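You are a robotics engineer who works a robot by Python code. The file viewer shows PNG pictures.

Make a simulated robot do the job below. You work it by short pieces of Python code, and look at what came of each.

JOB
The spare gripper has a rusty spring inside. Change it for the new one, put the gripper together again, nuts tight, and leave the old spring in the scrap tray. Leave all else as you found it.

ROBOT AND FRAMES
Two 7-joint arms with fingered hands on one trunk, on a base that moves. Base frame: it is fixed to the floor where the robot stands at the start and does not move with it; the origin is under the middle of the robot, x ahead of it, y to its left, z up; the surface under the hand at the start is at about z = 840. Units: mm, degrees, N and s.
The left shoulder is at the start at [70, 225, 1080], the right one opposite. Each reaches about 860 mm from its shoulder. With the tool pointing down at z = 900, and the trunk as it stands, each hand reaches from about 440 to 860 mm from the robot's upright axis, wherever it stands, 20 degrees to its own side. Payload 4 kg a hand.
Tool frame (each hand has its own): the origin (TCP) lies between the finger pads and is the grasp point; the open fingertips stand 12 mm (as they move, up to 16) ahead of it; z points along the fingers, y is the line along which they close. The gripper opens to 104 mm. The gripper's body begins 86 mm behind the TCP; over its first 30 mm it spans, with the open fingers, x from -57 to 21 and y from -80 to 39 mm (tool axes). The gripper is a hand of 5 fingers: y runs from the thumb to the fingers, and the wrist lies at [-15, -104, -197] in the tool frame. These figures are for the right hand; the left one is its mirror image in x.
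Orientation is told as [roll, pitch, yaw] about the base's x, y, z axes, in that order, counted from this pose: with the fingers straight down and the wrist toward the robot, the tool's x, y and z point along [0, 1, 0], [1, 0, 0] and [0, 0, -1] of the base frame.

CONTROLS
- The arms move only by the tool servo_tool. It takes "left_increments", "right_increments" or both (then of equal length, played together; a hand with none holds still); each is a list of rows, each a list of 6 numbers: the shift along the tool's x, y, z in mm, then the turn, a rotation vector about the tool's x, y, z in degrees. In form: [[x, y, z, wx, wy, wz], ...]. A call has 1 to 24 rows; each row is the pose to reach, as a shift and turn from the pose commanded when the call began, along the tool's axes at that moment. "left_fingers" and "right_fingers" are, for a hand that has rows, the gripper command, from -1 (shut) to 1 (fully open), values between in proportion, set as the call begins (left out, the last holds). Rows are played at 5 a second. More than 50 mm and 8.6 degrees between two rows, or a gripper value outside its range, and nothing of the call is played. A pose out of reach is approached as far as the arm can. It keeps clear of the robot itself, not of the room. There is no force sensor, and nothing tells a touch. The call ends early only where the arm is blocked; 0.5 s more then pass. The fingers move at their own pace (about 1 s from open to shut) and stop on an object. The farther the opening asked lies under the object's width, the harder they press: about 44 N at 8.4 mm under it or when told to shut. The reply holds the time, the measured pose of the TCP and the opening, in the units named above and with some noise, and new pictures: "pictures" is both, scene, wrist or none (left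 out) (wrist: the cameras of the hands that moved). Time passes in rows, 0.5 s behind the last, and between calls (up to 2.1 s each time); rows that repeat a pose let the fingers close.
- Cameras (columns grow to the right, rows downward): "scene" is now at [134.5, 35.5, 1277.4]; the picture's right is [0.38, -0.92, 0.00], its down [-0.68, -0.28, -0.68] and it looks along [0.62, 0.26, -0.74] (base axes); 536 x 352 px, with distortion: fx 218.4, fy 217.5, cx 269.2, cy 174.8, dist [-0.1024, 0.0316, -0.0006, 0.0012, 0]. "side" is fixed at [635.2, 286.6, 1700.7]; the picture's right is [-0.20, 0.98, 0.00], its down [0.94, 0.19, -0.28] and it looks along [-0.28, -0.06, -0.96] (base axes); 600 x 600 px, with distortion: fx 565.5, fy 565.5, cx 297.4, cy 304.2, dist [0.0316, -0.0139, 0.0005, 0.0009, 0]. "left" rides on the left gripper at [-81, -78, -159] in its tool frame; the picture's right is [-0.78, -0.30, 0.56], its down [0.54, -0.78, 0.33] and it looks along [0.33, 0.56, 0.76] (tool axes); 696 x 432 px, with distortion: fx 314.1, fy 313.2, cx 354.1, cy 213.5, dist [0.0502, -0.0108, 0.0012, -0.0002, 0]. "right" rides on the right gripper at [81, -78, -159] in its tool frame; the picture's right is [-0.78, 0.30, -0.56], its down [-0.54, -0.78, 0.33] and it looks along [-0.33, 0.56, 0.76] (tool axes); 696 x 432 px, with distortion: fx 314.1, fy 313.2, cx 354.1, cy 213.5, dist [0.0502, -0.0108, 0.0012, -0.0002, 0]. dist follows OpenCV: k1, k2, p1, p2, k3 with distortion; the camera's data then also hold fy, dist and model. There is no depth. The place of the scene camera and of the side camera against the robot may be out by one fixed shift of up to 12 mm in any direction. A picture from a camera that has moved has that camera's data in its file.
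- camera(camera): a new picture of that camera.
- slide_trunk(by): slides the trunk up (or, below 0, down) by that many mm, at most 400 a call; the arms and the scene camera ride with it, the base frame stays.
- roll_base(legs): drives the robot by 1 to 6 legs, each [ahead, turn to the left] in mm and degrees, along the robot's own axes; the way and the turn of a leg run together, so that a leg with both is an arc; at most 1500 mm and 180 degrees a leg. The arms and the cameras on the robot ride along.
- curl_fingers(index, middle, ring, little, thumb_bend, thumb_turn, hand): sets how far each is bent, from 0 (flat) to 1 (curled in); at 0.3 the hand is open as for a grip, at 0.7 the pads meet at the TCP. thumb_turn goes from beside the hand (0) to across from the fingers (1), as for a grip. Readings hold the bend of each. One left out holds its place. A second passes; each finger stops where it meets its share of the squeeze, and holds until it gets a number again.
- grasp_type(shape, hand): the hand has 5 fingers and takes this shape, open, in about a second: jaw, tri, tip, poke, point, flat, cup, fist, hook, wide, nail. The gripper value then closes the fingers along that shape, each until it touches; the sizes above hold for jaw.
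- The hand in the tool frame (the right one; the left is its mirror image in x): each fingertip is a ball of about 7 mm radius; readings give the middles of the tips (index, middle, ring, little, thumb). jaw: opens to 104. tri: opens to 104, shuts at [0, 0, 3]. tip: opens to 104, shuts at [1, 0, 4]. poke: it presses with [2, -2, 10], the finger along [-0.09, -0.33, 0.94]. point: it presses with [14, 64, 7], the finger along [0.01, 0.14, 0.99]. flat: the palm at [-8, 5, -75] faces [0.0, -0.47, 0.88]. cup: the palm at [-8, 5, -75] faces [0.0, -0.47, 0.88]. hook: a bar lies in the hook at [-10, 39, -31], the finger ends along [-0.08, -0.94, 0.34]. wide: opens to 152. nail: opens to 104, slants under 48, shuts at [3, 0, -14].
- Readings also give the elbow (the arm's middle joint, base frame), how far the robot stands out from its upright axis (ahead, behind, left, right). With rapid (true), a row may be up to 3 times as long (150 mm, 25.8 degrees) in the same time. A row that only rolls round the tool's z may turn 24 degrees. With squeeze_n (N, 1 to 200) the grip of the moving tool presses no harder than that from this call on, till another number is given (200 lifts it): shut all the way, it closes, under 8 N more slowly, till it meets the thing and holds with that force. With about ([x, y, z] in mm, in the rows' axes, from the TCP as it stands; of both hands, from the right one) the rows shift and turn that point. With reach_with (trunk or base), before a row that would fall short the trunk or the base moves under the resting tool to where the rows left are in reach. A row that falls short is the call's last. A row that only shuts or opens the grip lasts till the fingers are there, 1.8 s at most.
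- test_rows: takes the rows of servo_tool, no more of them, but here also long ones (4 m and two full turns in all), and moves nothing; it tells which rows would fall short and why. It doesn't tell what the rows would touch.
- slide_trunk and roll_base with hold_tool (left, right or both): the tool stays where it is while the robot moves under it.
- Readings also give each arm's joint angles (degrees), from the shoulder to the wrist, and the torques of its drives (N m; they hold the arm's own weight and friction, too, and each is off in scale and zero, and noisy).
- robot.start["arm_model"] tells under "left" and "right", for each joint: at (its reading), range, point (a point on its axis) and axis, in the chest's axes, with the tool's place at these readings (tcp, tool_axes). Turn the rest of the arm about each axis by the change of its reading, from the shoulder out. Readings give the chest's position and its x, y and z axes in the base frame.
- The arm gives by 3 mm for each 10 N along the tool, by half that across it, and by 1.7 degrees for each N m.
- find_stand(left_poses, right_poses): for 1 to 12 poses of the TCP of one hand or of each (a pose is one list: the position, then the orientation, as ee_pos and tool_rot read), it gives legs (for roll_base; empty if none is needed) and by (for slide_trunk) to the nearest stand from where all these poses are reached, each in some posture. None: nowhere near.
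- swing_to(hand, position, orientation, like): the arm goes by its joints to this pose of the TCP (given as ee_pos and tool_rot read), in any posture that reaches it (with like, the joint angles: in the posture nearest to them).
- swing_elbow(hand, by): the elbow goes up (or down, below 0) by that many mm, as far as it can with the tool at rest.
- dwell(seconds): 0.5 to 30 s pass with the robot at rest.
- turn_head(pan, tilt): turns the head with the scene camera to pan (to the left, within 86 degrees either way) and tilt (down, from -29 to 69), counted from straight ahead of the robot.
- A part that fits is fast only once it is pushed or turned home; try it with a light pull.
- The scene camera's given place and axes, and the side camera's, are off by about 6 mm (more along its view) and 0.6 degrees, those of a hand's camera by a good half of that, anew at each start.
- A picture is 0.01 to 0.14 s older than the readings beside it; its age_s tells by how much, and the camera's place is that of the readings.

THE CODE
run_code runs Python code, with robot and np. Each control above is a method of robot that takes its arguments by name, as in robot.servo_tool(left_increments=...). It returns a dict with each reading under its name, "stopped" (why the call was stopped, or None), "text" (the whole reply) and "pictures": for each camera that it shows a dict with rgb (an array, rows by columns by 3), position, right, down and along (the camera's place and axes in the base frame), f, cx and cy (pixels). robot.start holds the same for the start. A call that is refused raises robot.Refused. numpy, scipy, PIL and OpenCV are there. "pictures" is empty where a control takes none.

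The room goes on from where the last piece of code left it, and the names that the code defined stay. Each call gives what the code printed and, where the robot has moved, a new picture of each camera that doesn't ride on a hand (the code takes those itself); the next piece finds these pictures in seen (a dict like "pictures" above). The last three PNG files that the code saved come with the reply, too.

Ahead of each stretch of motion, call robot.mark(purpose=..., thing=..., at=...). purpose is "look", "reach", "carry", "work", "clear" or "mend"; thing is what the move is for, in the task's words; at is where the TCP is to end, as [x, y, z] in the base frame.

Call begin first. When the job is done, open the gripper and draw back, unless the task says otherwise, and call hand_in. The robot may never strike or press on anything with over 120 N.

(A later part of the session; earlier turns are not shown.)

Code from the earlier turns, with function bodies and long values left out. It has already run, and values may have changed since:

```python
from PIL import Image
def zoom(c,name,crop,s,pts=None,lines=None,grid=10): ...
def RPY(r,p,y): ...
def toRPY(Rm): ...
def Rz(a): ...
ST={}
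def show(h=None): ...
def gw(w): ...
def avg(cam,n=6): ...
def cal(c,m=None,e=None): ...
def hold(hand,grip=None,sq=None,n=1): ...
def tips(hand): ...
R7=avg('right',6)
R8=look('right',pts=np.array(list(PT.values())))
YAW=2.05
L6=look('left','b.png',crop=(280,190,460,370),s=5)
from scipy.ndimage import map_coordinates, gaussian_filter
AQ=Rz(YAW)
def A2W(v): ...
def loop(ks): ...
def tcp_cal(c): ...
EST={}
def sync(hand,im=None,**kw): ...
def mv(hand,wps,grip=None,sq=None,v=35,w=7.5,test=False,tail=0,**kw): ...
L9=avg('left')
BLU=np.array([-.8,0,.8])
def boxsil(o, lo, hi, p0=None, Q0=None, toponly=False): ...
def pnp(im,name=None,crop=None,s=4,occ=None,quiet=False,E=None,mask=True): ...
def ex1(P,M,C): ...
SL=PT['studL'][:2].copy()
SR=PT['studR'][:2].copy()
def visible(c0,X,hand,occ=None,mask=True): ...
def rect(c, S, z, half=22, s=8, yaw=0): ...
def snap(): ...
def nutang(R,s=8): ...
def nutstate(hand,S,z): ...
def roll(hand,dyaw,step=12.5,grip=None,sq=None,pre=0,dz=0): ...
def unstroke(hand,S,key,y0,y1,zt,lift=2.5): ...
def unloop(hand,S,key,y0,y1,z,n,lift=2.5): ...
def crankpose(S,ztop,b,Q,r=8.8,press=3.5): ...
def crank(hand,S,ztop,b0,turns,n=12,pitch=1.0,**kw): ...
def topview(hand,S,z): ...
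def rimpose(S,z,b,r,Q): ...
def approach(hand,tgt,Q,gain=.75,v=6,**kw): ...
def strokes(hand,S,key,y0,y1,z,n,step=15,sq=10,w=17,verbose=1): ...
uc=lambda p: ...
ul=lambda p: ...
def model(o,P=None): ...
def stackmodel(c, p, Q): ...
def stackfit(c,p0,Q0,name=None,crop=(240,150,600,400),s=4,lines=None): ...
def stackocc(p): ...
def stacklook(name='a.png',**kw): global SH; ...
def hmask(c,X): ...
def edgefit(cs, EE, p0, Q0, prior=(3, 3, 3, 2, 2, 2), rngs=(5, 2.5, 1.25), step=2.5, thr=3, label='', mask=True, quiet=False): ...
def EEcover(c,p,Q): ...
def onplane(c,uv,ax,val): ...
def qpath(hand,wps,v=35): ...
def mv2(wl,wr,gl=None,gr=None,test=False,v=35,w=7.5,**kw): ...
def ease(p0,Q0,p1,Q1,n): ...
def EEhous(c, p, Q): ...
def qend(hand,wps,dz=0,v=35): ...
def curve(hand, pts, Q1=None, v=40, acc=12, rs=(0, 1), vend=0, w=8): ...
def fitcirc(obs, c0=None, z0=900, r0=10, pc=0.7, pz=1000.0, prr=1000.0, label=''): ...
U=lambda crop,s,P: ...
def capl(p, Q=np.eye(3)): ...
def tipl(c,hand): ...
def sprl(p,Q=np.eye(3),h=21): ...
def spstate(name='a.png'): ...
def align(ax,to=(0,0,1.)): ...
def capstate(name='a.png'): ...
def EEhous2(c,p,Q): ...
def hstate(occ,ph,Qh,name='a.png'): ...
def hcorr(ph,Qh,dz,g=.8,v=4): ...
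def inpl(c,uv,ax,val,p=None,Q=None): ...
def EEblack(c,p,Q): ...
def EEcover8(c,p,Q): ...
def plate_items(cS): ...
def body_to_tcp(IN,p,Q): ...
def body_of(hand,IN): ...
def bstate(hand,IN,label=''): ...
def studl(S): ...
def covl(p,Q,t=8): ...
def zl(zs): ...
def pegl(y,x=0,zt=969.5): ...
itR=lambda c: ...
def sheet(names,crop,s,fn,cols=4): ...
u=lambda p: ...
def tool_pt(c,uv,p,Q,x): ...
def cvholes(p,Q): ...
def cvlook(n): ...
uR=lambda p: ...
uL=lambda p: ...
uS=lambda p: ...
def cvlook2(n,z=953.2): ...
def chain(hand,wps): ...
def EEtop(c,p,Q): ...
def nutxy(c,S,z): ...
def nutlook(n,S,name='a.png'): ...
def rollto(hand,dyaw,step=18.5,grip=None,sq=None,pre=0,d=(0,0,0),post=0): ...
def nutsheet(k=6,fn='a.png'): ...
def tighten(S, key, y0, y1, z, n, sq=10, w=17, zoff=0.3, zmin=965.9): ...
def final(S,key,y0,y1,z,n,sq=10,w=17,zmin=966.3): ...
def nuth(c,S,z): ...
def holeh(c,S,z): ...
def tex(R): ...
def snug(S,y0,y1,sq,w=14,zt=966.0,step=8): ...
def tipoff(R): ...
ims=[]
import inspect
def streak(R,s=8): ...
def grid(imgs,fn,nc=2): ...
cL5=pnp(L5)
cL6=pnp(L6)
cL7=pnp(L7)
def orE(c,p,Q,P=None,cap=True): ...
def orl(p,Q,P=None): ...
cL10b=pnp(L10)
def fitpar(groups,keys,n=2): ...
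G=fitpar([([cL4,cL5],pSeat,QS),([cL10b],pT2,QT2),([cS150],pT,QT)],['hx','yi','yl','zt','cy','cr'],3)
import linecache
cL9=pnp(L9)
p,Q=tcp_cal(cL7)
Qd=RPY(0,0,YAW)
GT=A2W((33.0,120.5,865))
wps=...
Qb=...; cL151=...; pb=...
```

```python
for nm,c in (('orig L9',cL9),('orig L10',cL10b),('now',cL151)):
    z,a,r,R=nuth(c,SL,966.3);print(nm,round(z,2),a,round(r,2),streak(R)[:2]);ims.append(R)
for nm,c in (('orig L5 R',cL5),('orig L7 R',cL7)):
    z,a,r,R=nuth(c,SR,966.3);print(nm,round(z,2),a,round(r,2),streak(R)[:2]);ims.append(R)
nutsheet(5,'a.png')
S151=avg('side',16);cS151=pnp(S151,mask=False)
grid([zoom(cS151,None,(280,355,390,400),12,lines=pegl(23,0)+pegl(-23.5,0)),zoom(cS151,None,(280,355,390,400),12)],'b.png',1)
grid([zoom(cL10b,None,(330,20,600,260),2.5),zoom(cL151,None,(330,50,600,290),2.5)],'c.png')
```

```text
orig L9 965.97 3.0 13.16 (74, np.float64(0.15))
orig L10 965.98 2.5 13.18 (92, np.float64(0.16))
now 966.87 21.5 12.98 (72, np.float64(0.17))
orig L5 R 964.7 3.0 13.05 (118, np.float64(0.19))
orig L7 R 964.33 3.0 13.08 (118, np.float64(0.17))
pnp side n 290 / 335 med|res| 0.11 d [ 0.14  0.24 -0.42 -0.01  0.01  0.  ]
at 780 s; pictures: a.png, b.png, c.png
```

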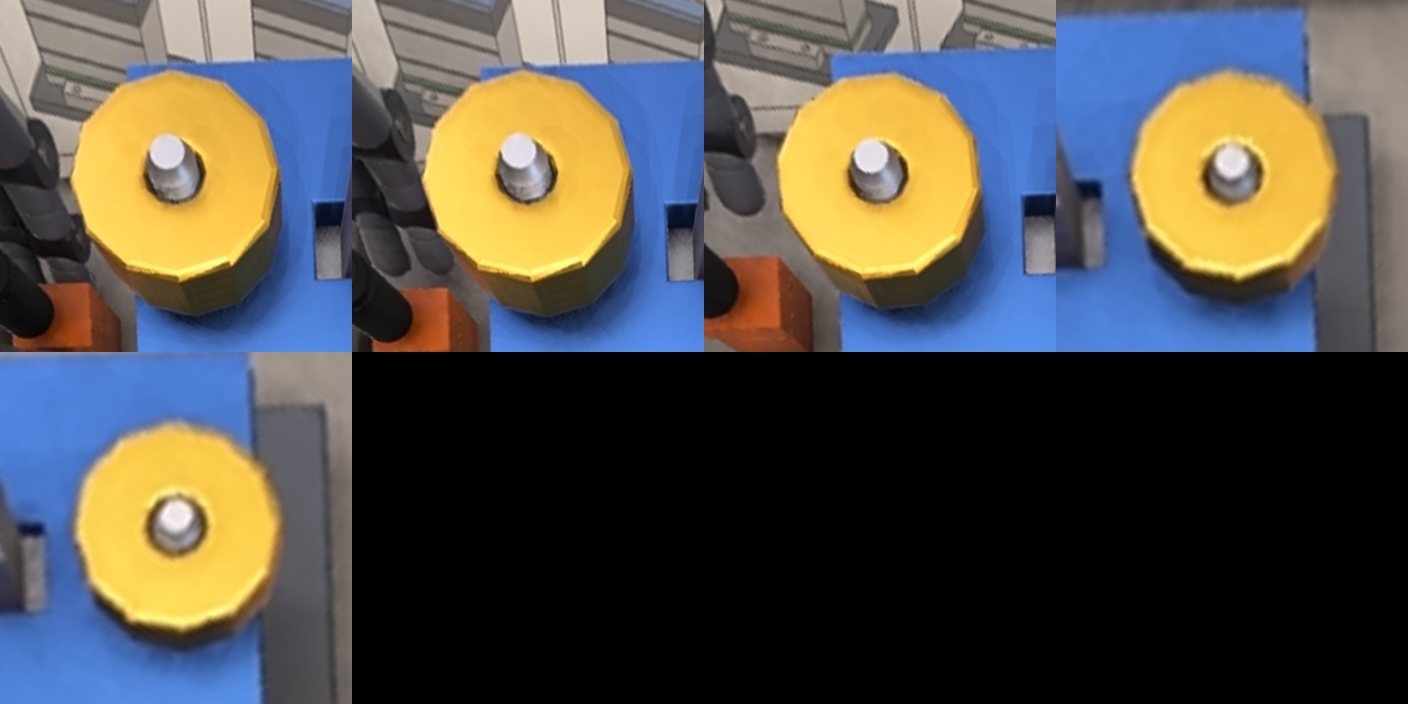

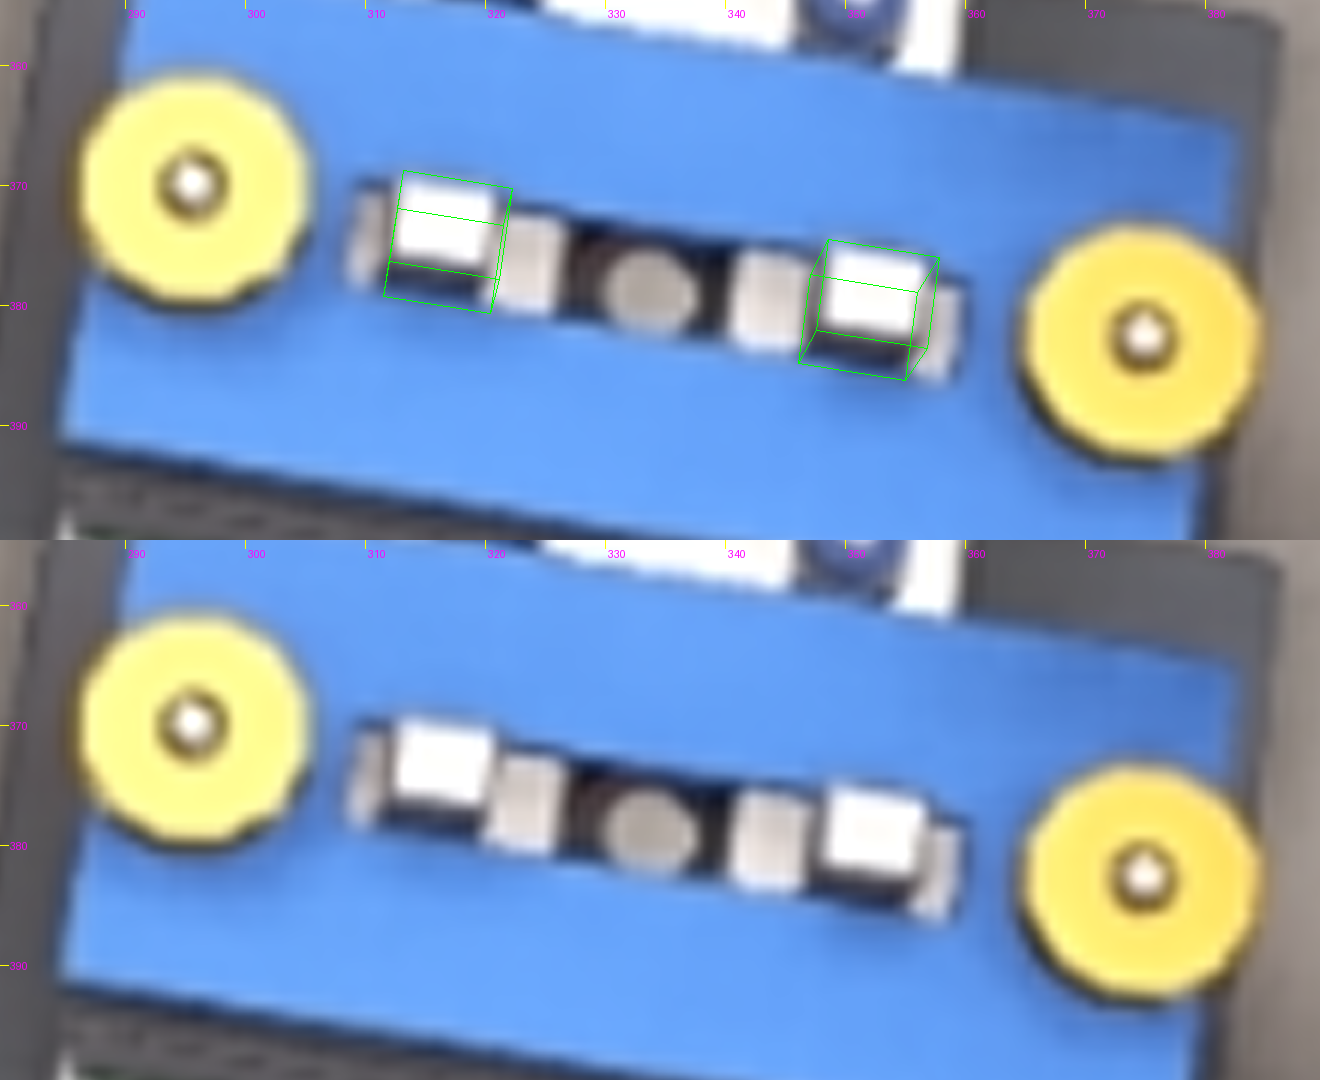

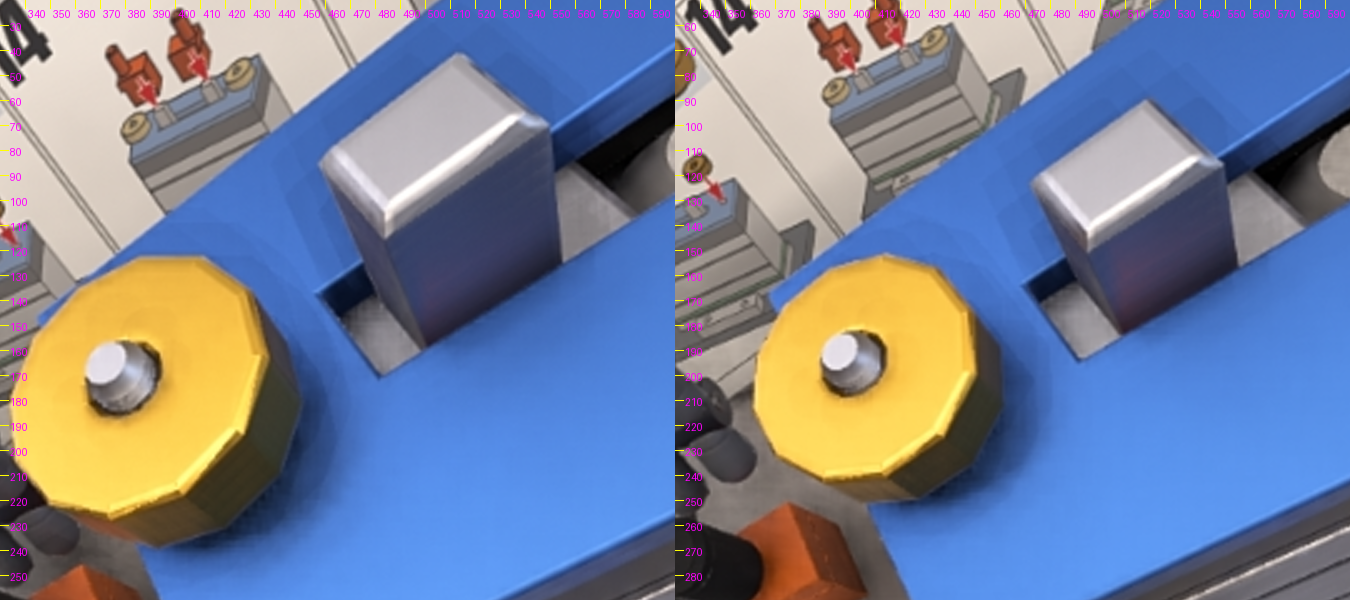

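```python
def protr(c,S,z=966.3,s=20,dbg=None):
    R8=rect(c,S,z);cst,a,co=nutang(R8);cen=np.array(S)+co[1:3]
    R=rect(c,cen,z,half=8,s=s).astype(float);Y=gaussian_filter(R[...,2],2);c0=R.shape[0]/2-.5
    d=cen-c['position'][:2];D=np.linalg.norm(d);u=d/D;H=c['position'][2]-z;th=np.radians(np.arange(-70,71,5))+np.arctan2(u[1],u[0]);best=[]
    def edge(r,th):
        return map_coordinates(Y,[c0-s*np.outer(np.cos(th),r),c0-s*np.outer(np.sin(th),r)],order=1)
    rr=np.arange(2,7,.02);pr=edge(rr,np.array([np.arctan2(u[1],u[0])+k for k in(-.08,0,.08)])).mean(0);g=-np.gradient(pr);far=rr[g.argmax()]
    rt=1.75;h=H*(far-rt)/(D+far)
    return round(h,2),round(far,2),round(D,1),round(H,1),co[0].round(2),Image.fromarray(R.astype(np.uint8))
II=[]
for nm,c,S in (('orig L9',cL9,SL),('orig L10',cL10b,SL),('now',cL151,SL),('orig R5',cL5,SR),('orig R6',cL6,SR),('now R',c,SR)):
    if nm=='now R': continue
    r=protr(c,S);print(nm,r[:-1]);II.append(r[-1])
for nm in ('c_now','cL140','cL141','cL142','cL143','cL144','cL145','cL146'):
    c=globals()[nm];print(nm,tcp_cal(c)[0],toRPY(tcp_cal(c)[1])[2])
grid(II,'a.png',3)
```

```text
orig L9 (np.float64(3.92), np.float64(5.38), np.float64(46.4), np.float64(56.0), np.float64(13.08))
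orig L10 (np.float64(3.92), np.float64(5.5), np.float64(46.5), np.float64(54.4), np.float64(13.1))
now (np.float64(4.12), np.float64(4.92), np.float64(48.4), np.float64(69.4), np.float64(13.08))
orig R5 (np.float64(3.8), np.float64(3.6), np.float64(77.8), np.float64(167.1), np.float64(12.91))
orig R6 (np.float64(3.69), np.float64(3.54), np.float64(77.9), np.float64(167.8), np.float64(12.91))
c_now [505.32 364.22 966.85] -23.00657025540133
cL140 [504.22 363.33 965.6 ] -23.04668084392259
cL141 [405.03 347.11 870.26] 45.839533098375966
cL142 [404.09 345.31 853.76] 47.87394928053139
cL143 [404.21 344.45 853.45] 47.90165958491801
cL144 [508.48 258.04 986.95] 25.003610461410336
cL145 [508.94 259.96 983.39] 25.01864612378515
cL146 [508.57 259.33 970.35] 24.99261081376309
at 780 s; pictures: a.png
```

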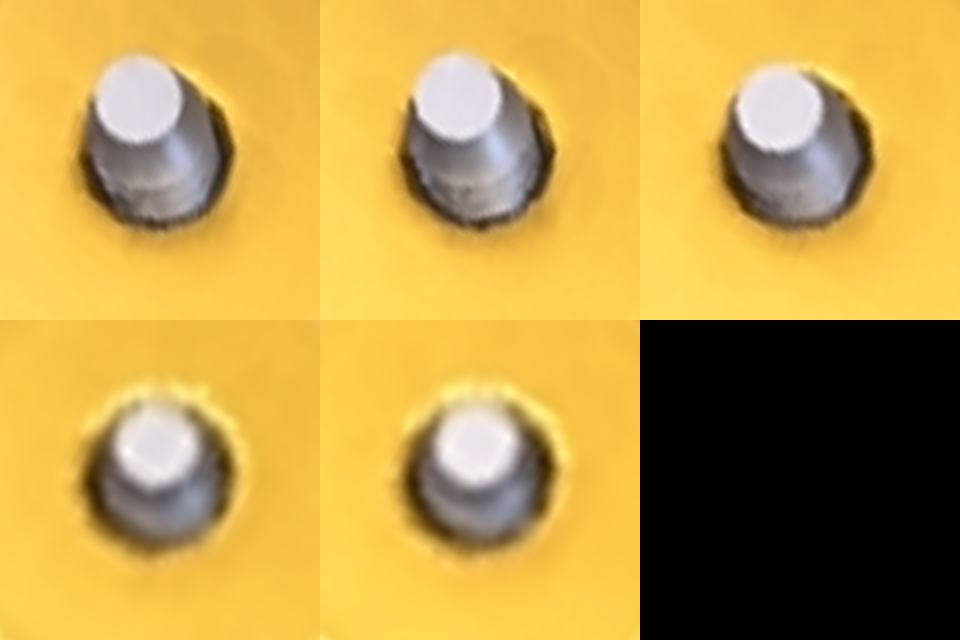

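```python
GT=pb+Qb@np.array([-2.0,-3.5,0]);GT[2]=865.0
Qg=RPY(0,0,YAW-1.0)
robot.mark(purpose='reach',thing='left orange finger',at=[float(v) for v in GT])
p=EST['left'][0];t=GT.copy();t[:2]=p[:2]+.85*(GT[:2]-p[:2])
mv('left',[(t,Qg,6)],grip=gw(34))
L152=avg('left',8);cL152=sync('left',L152)
pb,Qb=edgefit([cL152],orE,pb,Qb,prior=(2,2,.2,.2,.2,2),rngs=(3,2,1.25),mask=False,label='table')
print('tcp in body',(EST['left'][0]-pb)@Qb);print(protr(cL152,SL)[:-1]);tips('left')
```

```text
left est [535.56 433.76 865.  ] [0.   0.   1.03] meas-est [-0.81 -1.13 -0.01] [ 0.14 -0.44  0.12] w 34.1 t 780.5
pnp left n 123 / 134 med|res| 0.15 d [-0.02  1.34  0.23 -0.04  0.09  0.06]
  sync left [534.82 433.26 864.64] [ 0.1  -0.35  1.21] asm [ 32.59 120.7  864.64]
table p [533.84 429.81 840.83] asm [ 31.49 117.29 840.83] rot [  0.04  -0.02 179.12] n 59 res 0.08 sd [0.13 0.16 0.19 0.18 0.17 0.72]
tcp in body [-1.04 -3.41 23.81]
(np.float64(4.05), np.float64(5.82), np.float64(52.0), np.float64(57.6), np.float64(13.15))
tips [[-9.3, 23.8, 5.1], [8.8, 24.5, 4.8], [25.4, -6.5, -56.1], [36.0, -8.5, -61.9], [-0.1, -23.4, 2.4]] w 34.1 tq [16.98, 1.01, 8.13, 0.76, -0.19, 0.91, 0.26]
at 780 s; pictures: scene, side
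```

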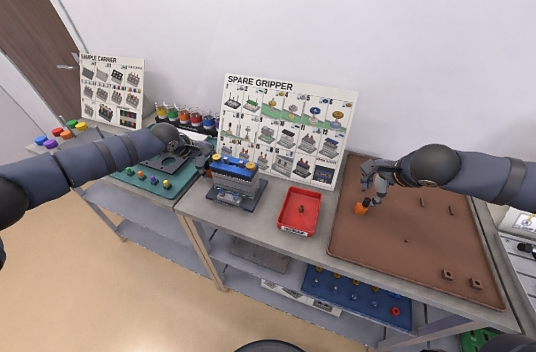

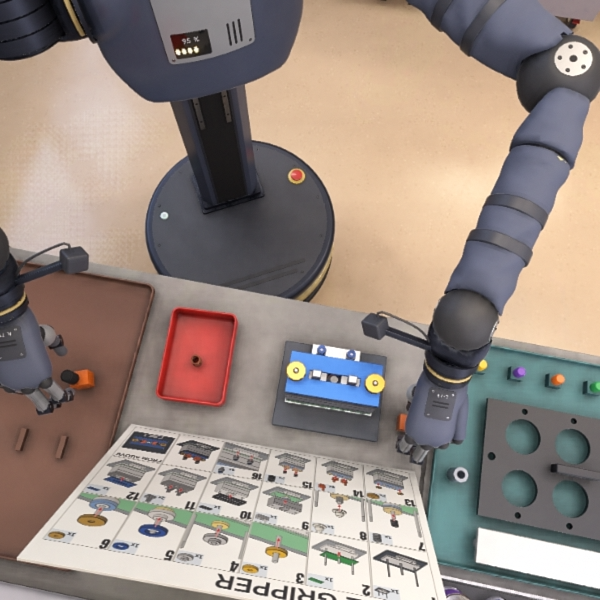

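```python
hold('left',-1,10,n=1);tips('left')
L153=avg('left',10);cL153=sync('left',L153)
pb2,Qb2=edgefit([cL153],orE,pb,Qb,prior=(2,2,.7,1,1,2),rngs=(3,2,1.25),mask=False,label='gripped')
p,Q=EST['left'];print('tcp in body',(p-pb2)@Qb2)
for t in ST['left_fingertips']: print(((p+Q@t)-pb2)@Qb2)
def pegE(c,p,Q):
    E=[(a,b,cn,-BLU) for a,b,cn in boxsil(c['position'],(-5,-6,-14),(5,6,-1),p,Q)]
    o=(c['position']-p)@Q;out=[]
    for a,b,cn,W in E:
        al,bl=(a-p)@Q,(b-p)@Q
        if al[2]<-13 and bl[2]<-13: continue
        out.append((a,b,cn,W))
    return out
for nm,c in (('orig',cL10b),('now',cL151),('now2',cL152),('now3',cL153)):
    pp,Qp=edgefit([c],pegE,A2W((0,23,969.5)),AQ,prior=(2,2,1,.3,.3,1),rngs=(5,2.5,1.25),step=1.,mask=False,label=nm)
grid([zoom(cL153,None,(280,200,430,350),4.5,lines=orl(pb2,Qb2)),zoom(cL153,None,(440,30,610,200),4,lines=[np.array(e[:2]) for e in pegE(cL153,pp,Qp)])],'a.png')
```

```text
tips [[-9.3, 17.1, 4.3], [9.4, 16.0, 3.7], [25.3, -6.8, -55.0], [35.6, -8.0, -61.0], [-0.2, -17.5, 3.1]] w 18.4 tq [16.71, 0.75, 8.64, 0.53, -0.28, 0.82, 0.2]
pnp left n 124 / 135 med|res| 0.16 d [-0.02  1.27  0.23 -0.05  0.09  0.06]
  sync left [534.81 433.42 864.8 ] [ 0.1  -0.32  1.23] asm [ 32.59 120.86 864.8 ]
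gripped p [532.63 429.63 840.97] asm [ 30.28 117.15 840.97] rot [  0.46   0.04 179.41] n 56 res 0.13 sd [0.27 0.31 0.55 0.5  0.36 0.78]
tcp in body [-2.29 -3.54 23.86]
[-19.38   5.78  19.56]
[-18.34 -12.92  20.33]
[  4.69 -28.33  79.07]
[  5.89 -38.58  85.17]
[15.2  -3.44 20.68]
orig p [506.05 334.66 969.4 ] asm [  0.36  23.18 969.4 ] rot [ 0.04 -0.    0.05] n 32 res 0.08 sd [0.28 0.1  0.27 0.26 0.3  0.51]
now p [506.02 334.07 969.72] asm [  0.3   22.59 969.72] rot [0.02 0.01 0.23] n 32 res 0.05 sd [0.31 0.1  0.39 0.27 0.3  0.56]
now2 p [506.28 333.98 969.82] asm [  0.56  22.49 969.82] rot [ 0.02 -0.    0.05] n 32 res 0.07 sd [0.32 0.09 0.31 0.27 0.3  0.54]
now3 p [506.25 334.   969.85] asm [  0.53  22.51 969.85] rot [ 0.03 -0.    0.12] n 32 res 0.06 sd [0.32 0.09 0.31 0.27 0.3  0.55]
at 782 s; pictures: scene, side, a.png
```

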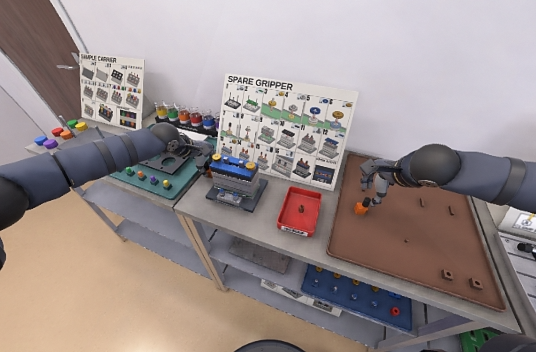

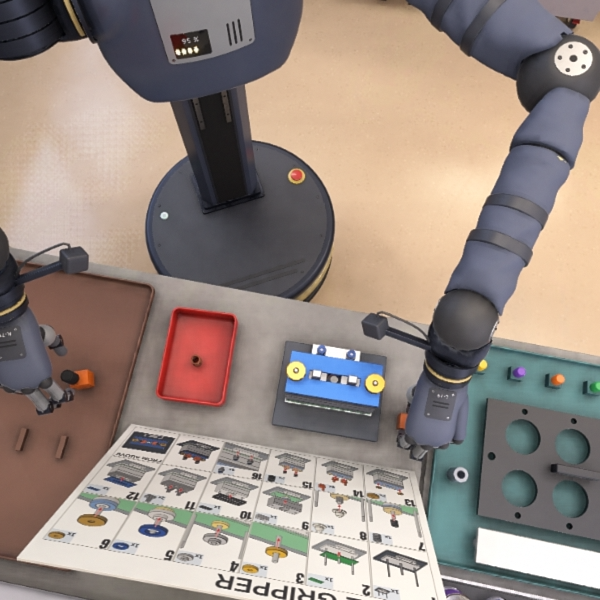

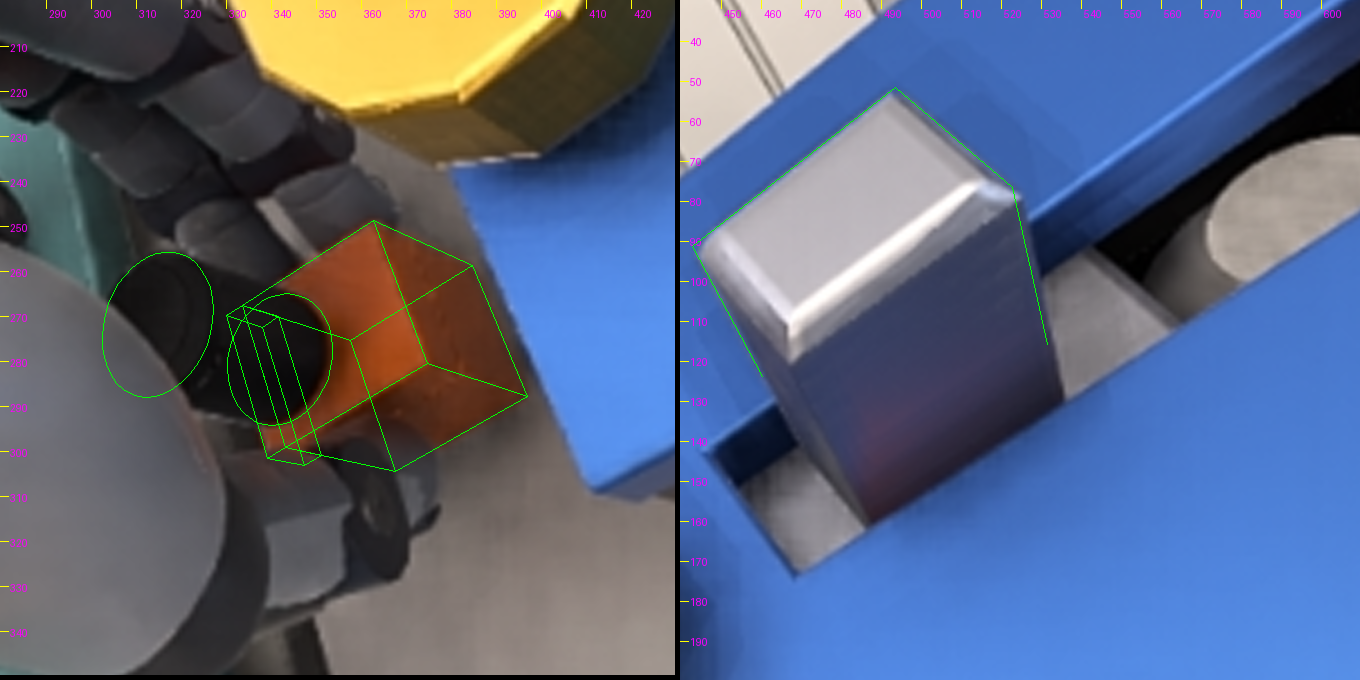

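```python
p,Q=EST['left'];INL=(Q.T@(pb2-p),Q.T@Qb2)
SEATL=A2W((-0.1,22.8,953.1));QSL=Rz(YAW+180)
pt,Qt=body_to_tcp(INL,SEATL+[0,0,21],QSL);print(pt,toRPY(Qt))
wps=curve('left',[(p[0],p[1],900),(531,427,970),(521,395,1006),(510,352,1009),(pt[0],pt[1]+.5,1003),pt],Qt,v=32,acc=7,rs=(.1,.8))
print(len(wps))
if mv('left',wps,test=True,v=60):
    robot.mark(purpose='carry',thing='left orange finger',at=[float(v) for v in pt-[0,0,21]])
    mv('left',wps,v=60);tips('left')
    L154=avg('left',12);cL154=sync('left',L154)
    pb3,Qb3=edgefit([cL154],orE,*body_of('left',INL),prior=(1.5,1.5,.6,1.5,1.5,2),rngs=(3,2,1.25),mask=False,label='held')
    p,Q=EST['left'];print('tcp in body',(p-pb3)@Qb3)
    S154=avg('side',8)
    grid([zoom(cL154,None,(290,200,460,370),4,lines=orl(pb3,Qb3)+pegl(22.7,0)),zoom(cL154,None,(290,200,460,370),4)],'a.png')
```

```text
[507.77 337.88 997.96] [ 0.56 -0.28  1.82]
12
12 every row is in reach
left fingertips at the last pose, as now bent (base frame): [[525.0, 330.0, 993.0], [524.0, 348.0, 993.0], [500.0, 362.0, 1052.0], [499.0, 373.0, 1059.0], [490.0, 338.0, 994.0]]
left est [507.77 337.88 997.96] [ 0.56 -0.28  1.82] meas-est [ 1.4   1.84 -0.72] [-0.33 -0.05  0.04] w 17.5 t 784.5
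tips [[-8.9, 17.1, 2.6], [9.9, 15.5, 4.5], [25.2, -5.4, -64.5], [36.9, -4.4, -71.0], [-0.5, -15.4, 3.3]] w 17.5 tq [16.73, 0.02, 9.47, -1.02, -0.31, 0.61, 0.11]
pnp left n 253 / 262 med|res| 0.1 d [-1.24 -1.45  0.57 -0.06  0.09  0.01]
  sync left [508.03 338.84 996.73] [ 0.18 -0.24  1.87] asm [  2.48  27.29 996.73]
held p [507.16 333.89 973.28] asm [  1.44  22.38 973.28] rot [   2.56   -0.53 -175.58] n 59 res 0.09 sd [0.25 0.23 0.52 0.44 0.37 0.8 ]
tcp in body [-1.2  -3.77 23.65]
at 784 s; pictures: scene, side, a.png
```

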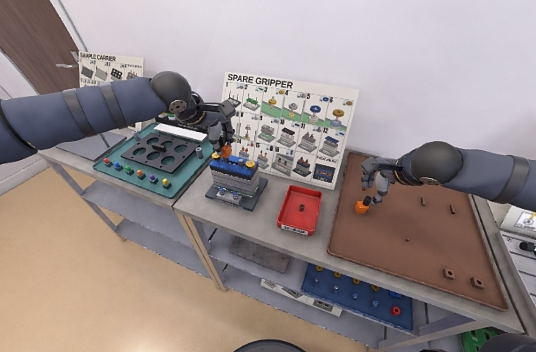

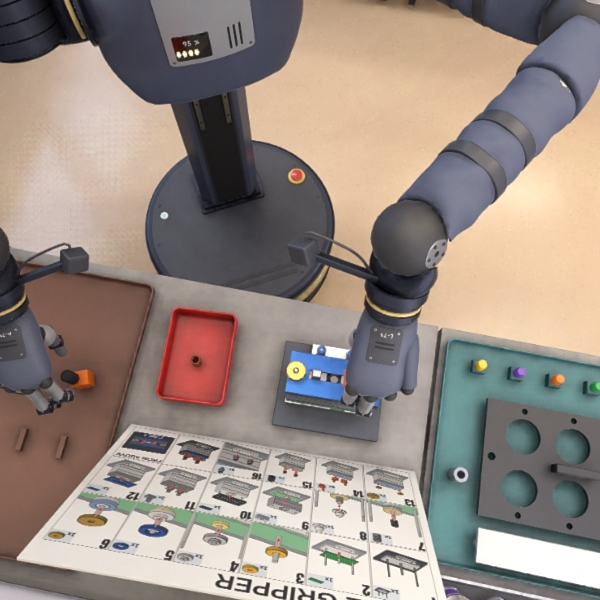

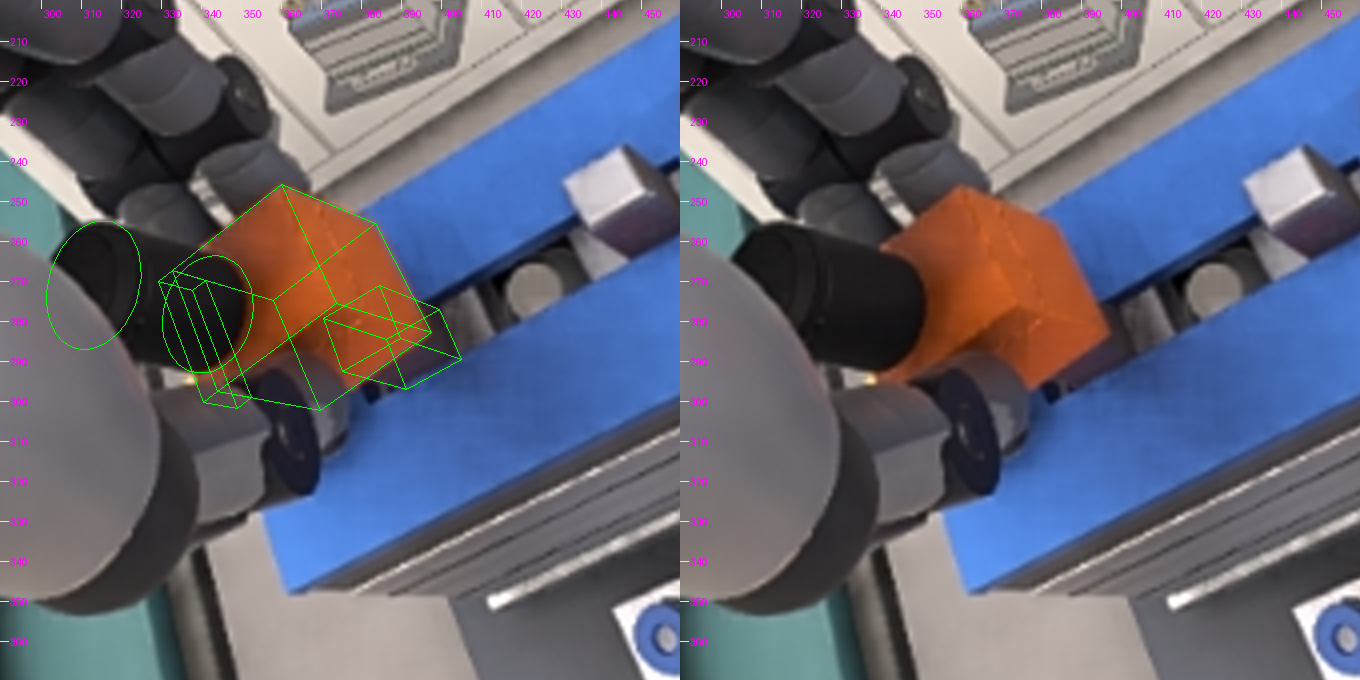

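```python
L154=avg('left',20);cL154=sync('left',L154)
for k in range(3):
    pb3,Qb3=edgefit([cL154],orE,pb3,Qb3,prior=(2,2,.5,3,3,3),rngs=(2,1.25),mask=False,label='held')
p,Q=EST['left'];print('tcp in body',(p-pb3)@Qb3);tips('left')
for t in ST['left_fingertips']: print(((p+Q@t)-pb3)@Qb3)
pp,Qp=edgefit([cL154],pegE,A2W((0,-24,969.5)),AQ,prior=(2,2,.2,.3,.3,1),rngs=(3,2,1.25),step=1.,mask=False,label='right peg')
S154=avg('side',12);cS154=pnp(S154,occ=[((470,310,940),(560,420,1100))],mask=False)
C154=avg('scene',12)
grid([zoom(cL154,None,(295,235,410,325),6,lines=orl(pb3,Qb3)),zoom(cL154,None,(295,235,410,325),6,lines=[np.array(e[:2]) for e in orE(cL154,pb3,Qb3)]),zoom(cS154,None,(325,360,385,410),11,lines=orl(pb3,Qb3)),zoom(cal(C154),None,(200,130,250,175),12,lines=orl(pb3,Qb3)+pegl(22.7,0))],'a.png')
```

```text
pnp left n 253 / 262 med|res| 0.1 d [-1.25 -1.45  0.57 -0.06  0.09  0.01]
  sync left [508.03 338.84 996.73] [ 0.17 -0.24  1.87] asm [  2.48  27.29 996.73]
held p [507.07 333.78 973.43] asm [  1.34  22.27 973.43] rot [   2.58   -0.66 -174.85] n 60 res 0.05 sd [0.23 0.21 0.45 0.42 0.36 0.77]
held p [507.01 333.74 973.55] asm [  1.29  22.23 973.55] rot [   2.54   -0.65 -174.82] n 60 res 0.06 sd [0.23 0.21 0.44 0.42 0.36 0.76]
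held p [506.97 333.7  973.65] asm [  1.24  22.19 973.65] rot [   2.52   -0.64 -174.83] n 60 res 0.06 sd [0.23 0.21 0.44 0.42 0.35 0.76]
tcp in body [-1.43 -3.95 23.29]
tips [[-8.9, 17.1, 2.6], [9.9, 15.5, 4.5], [25.2, -5.4, -64.5], [36.9, -4.4, -71.0], [-0.5, -15.4, 3.3]] w 17.5 tq [16.73, 0.02, 9.47, -1.02, -0.31, 0.61, 0.11]
[-17.67   6.38  20.46]
[-17.85 -12.55  19.45]
[  2.61 -26.51  88.86]
[  0.63 -37.74  95.93]
[13.9  -5.05 19.8 ]
right peg p [507.49 286.88 969.5 ] asm [  0.11 -24.62 969.5 ] rot [ 0.   -0.    0.08] n 31 res 0.03 sd [0.16 0.12 0.2  0.29 0.3  0.9 ]
pnp side n 212 / 335 med|res| 0.11 d [ 0.08  0.13 -0.18 -0.    0.01  0.  ]
at 784 s; pictures: a.png
```

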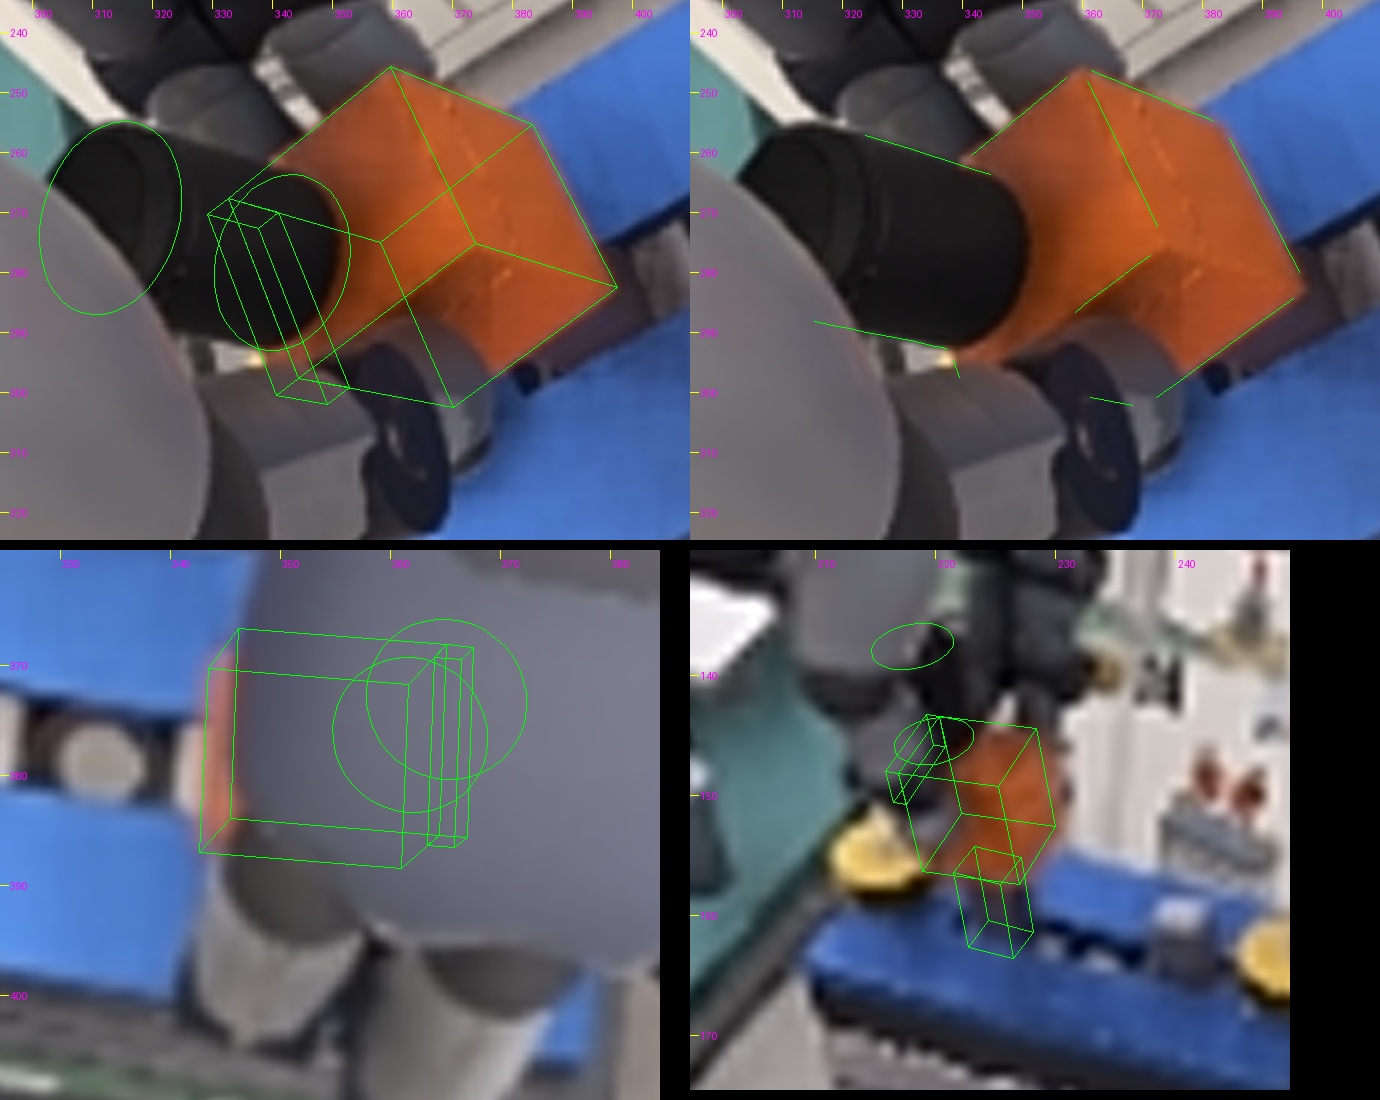

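```python
p,Q=EST['left'];INL=(Q.T@(pb3-p),Q.T@Qb3)
pt,Qt=body_to_tcp(INL,SEATL+[0.15,0,19.3],QSL);print(pt,toRPY(Qt))
mv('left',ease(p,Q,pt,Qt,2),v=60)
def heldfit(hand,IN,n=12,**kw):
    c=sync(hand,avg(hand,n),**kw);pb,Qb=body_of(hand,IN)
    pb,Qb=edgefit([c],orE,pb,Qb,prior=(2,2,.6,2,2,2),rngs=(3,2,1.25),mask=False,label='held')
    p,Q=EST[hand];print('tcp in body',(p-pb)@Qb);tips(hand);return c,pb,Qb,(Q.T@(pb-p),Q.T@Qb)
cL155,pb4,Qb4,IN4=heldfit('left',INL)
grid([zoom(cL155,None,(290,200,460,370),4,lines=orl(pb4,Qb4)+pegl(22.7,0)),zoom(cL155,None,(290,200,460,370),4)],'a.png')
```

```text
[507.05 338.26 995.69] [ 2.75 -0.64 -3.34]
left est [507.05 338.26 995.69] [ 2.75 -0.64 -3.34] meas-est [ 0.17 -0.82  0.99] [ 0.14 -0.1  -0.13] w 17.4 t 785.4
pnp left n 253 / 262 med|res| 0.1 d [-0.86  0.68 -0.05 -0.03  0.09  0.04]
  sync left [506.31 337.53 996.43] [ 2.85 -0.65 -3.43] asm [  0.72  26.04 996.43]
held p [504.84 333.82 973.15] asm [ -0.88  22.39 973.15] rot [ -0.12   0.08 179.18] n 64 res 0.11 sd [0.28 0.24 0.5  0.39 0.36 0.72]
tcp in body [-1.58 -3.72 23.27]
tips [[-8.9, 17.1, 2.6], [9.9, 15.5, 4.5], [25.2, -5.4, -64.5], [36.9, -4.4, -71.0], [-0.5, -15.4, 3.3]] w 17.4 tq [16.06, 0.36, 8.99, -0.93, -0.44, 0.79, 0.2]
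at 785 s; pictures: scene, side, a.png
```

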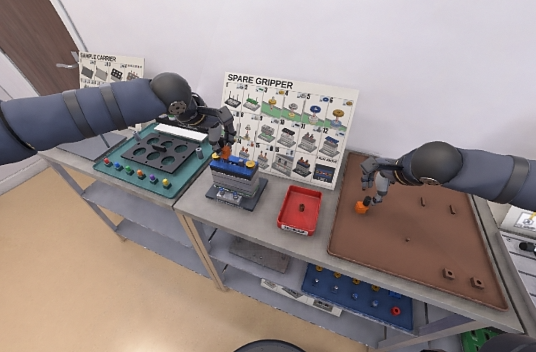

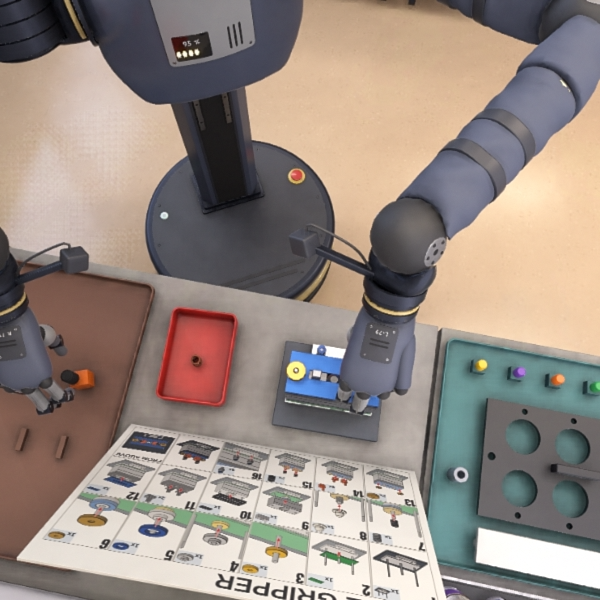

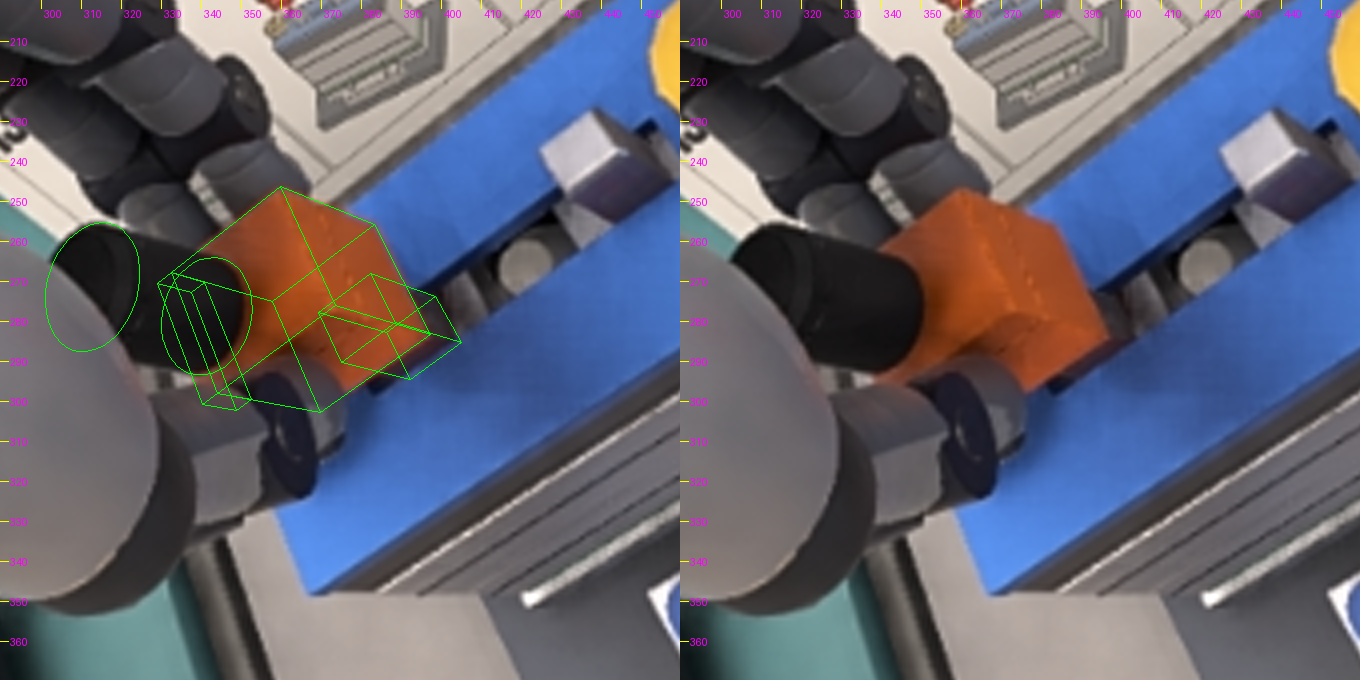

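```python
INL=IN4;p,Q=EST['left'];Qn=Rz(.6)@Q
t1=p+AQ@np.array([.6,.35,-2.0]);t2=t1+[0,0,-5.5]
mv('left',[(t1,Qn,3),(t2,Qn,2)])
cL156,pb5,Qb5,IN5=heldfit('left',INL)
grid([zoom(cL156,None,(290,200,460,370),4,lines=orl(pb5,Qb5)+pegl(22.7,0)),zoom(cL156,None,(290,200,460,370),4)],'a.png')
```

```text
left est [506.9  337.9  988.93] [ 2.85 -0.65 -2.83] meas-est [ 0.6  -0.45 -0.83] [ 0.07 -0.06 -0.08] w 17.0 t 786.7
pnp left n 248 / 259 med|res| 0.13 d [ 1.19  0.58  0.57 -0.04  0.07  0.05]
  sync left [507.6  337.36 988.39] [ 2.89 -0.64 -2.87] asm [  2.    25.82 988.39]
held p [505.34 334.02 965.3 ] asm [ -0.37  22.57 965.3 ] rot [ -2.11  -0.06 178.23] n 62 res 0.11 sd [0.28 0.24 0.51 0.4  0.42 0.82]
tcp in body [-2.25 -4.17 22.96]
tips [[-9.4, 16.3, 2.7], [8.1, 14.1, 3.1], [25.2, -5.4, -64.5], [36.9, -4.4, -71.0], [-0.2, -16.4, 2.9]] w 17.0 tq [15.8, 0.86, 8.99, -0.49, -0.69, 0.93, 0.19]
at 787 s; pictures: scene, side, a.png
```

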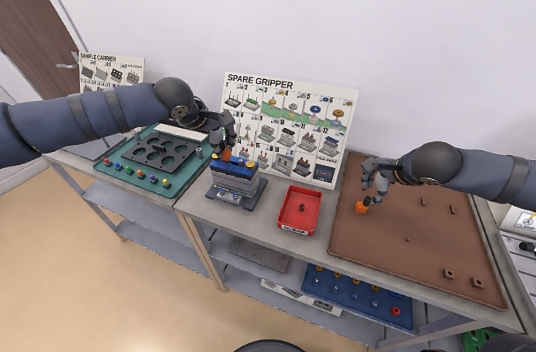

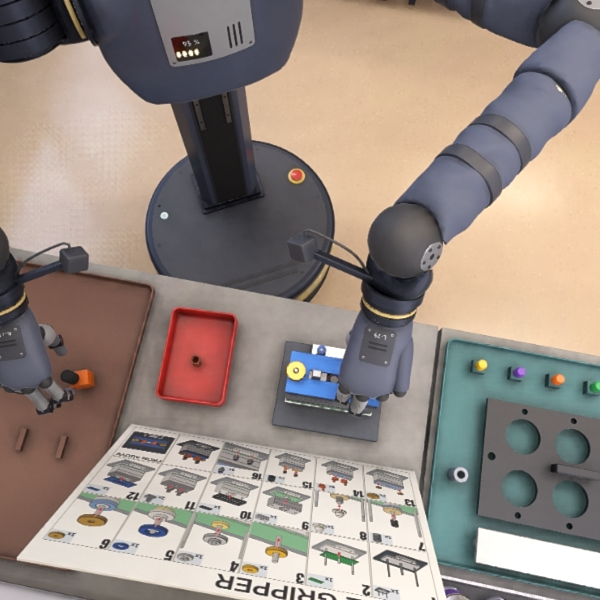

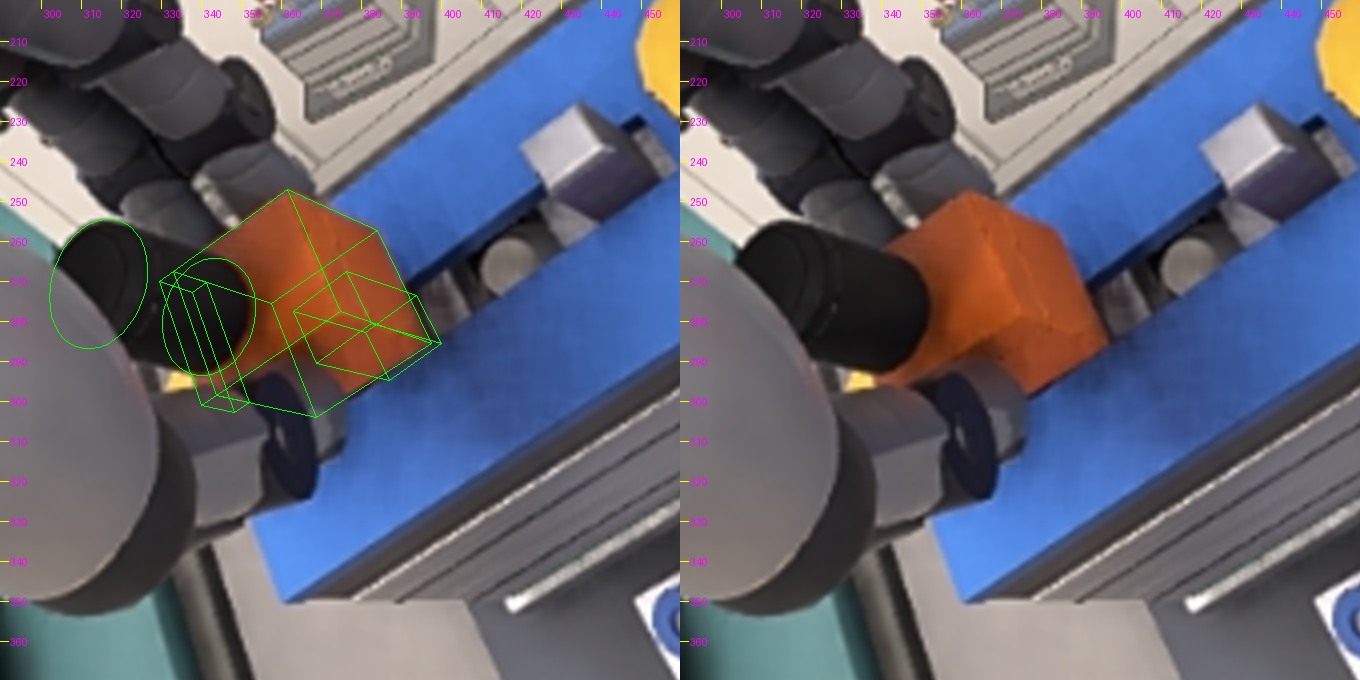

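```python
robot.mark(purpose='work',thing='left orange finger',at=[507,338,975])
p,Q=EST['left'];Qn=RPY(1.6,-.6,-1.9)
t1=p+AQ@np.array([-.5,.7,-5]);t2=t1+[0,0,-8]
mv('left',[(t1,Qn,2.5),(t2,Qn,2.7)])
cL157,pb6,Qb6,IN6=heldfit('left',IN5)
grid([zoom(cL157,None,(290,200,460,370),4,lines=orl(pb6,Qb6)),zoom(cL157,None,(290,200,460,370),4)],'a.png')
```

```text
left est [507.08 338.04 975.39] [ 1.6 -0.6 -1.9] meas-est [-0.08 -0.1   0.38] [ 0.36  0.02 -0.08] w 18.6 t 788.2
pnp left n 241 / 253 med|res| 0.11 d [-0.36  0.26  0.31 -0.03  0.05 -0.01]
  sync left [506.62 337.94 976.34] [ 1.93 -0.54 -1.99] asm [  1.04  26.44 976.34]
held p [505.08 333.82 953.57] asm [ -0.65  22.38 953.57] rot [  0.11  -0.11 179.96] n 64 res 0.08 sd [0.27 0.23 0.5  0.37 0.37 0.73]
tcp in body [-1.64 -4.02 22.77]
tips [[-8.5, 16.3, 4.7], [8.1, 14.1, 3.1], [25.2, -5.4, -64.5], [36.9, -4.4, -71.0], [-0.2, -16.2, 2.5]] w 18.6 tq [14.28, 0.38, 7.48, 0.04, -0.22, 0.41, 0.16]
at 788 s; pictures: scene, side, a.png
```

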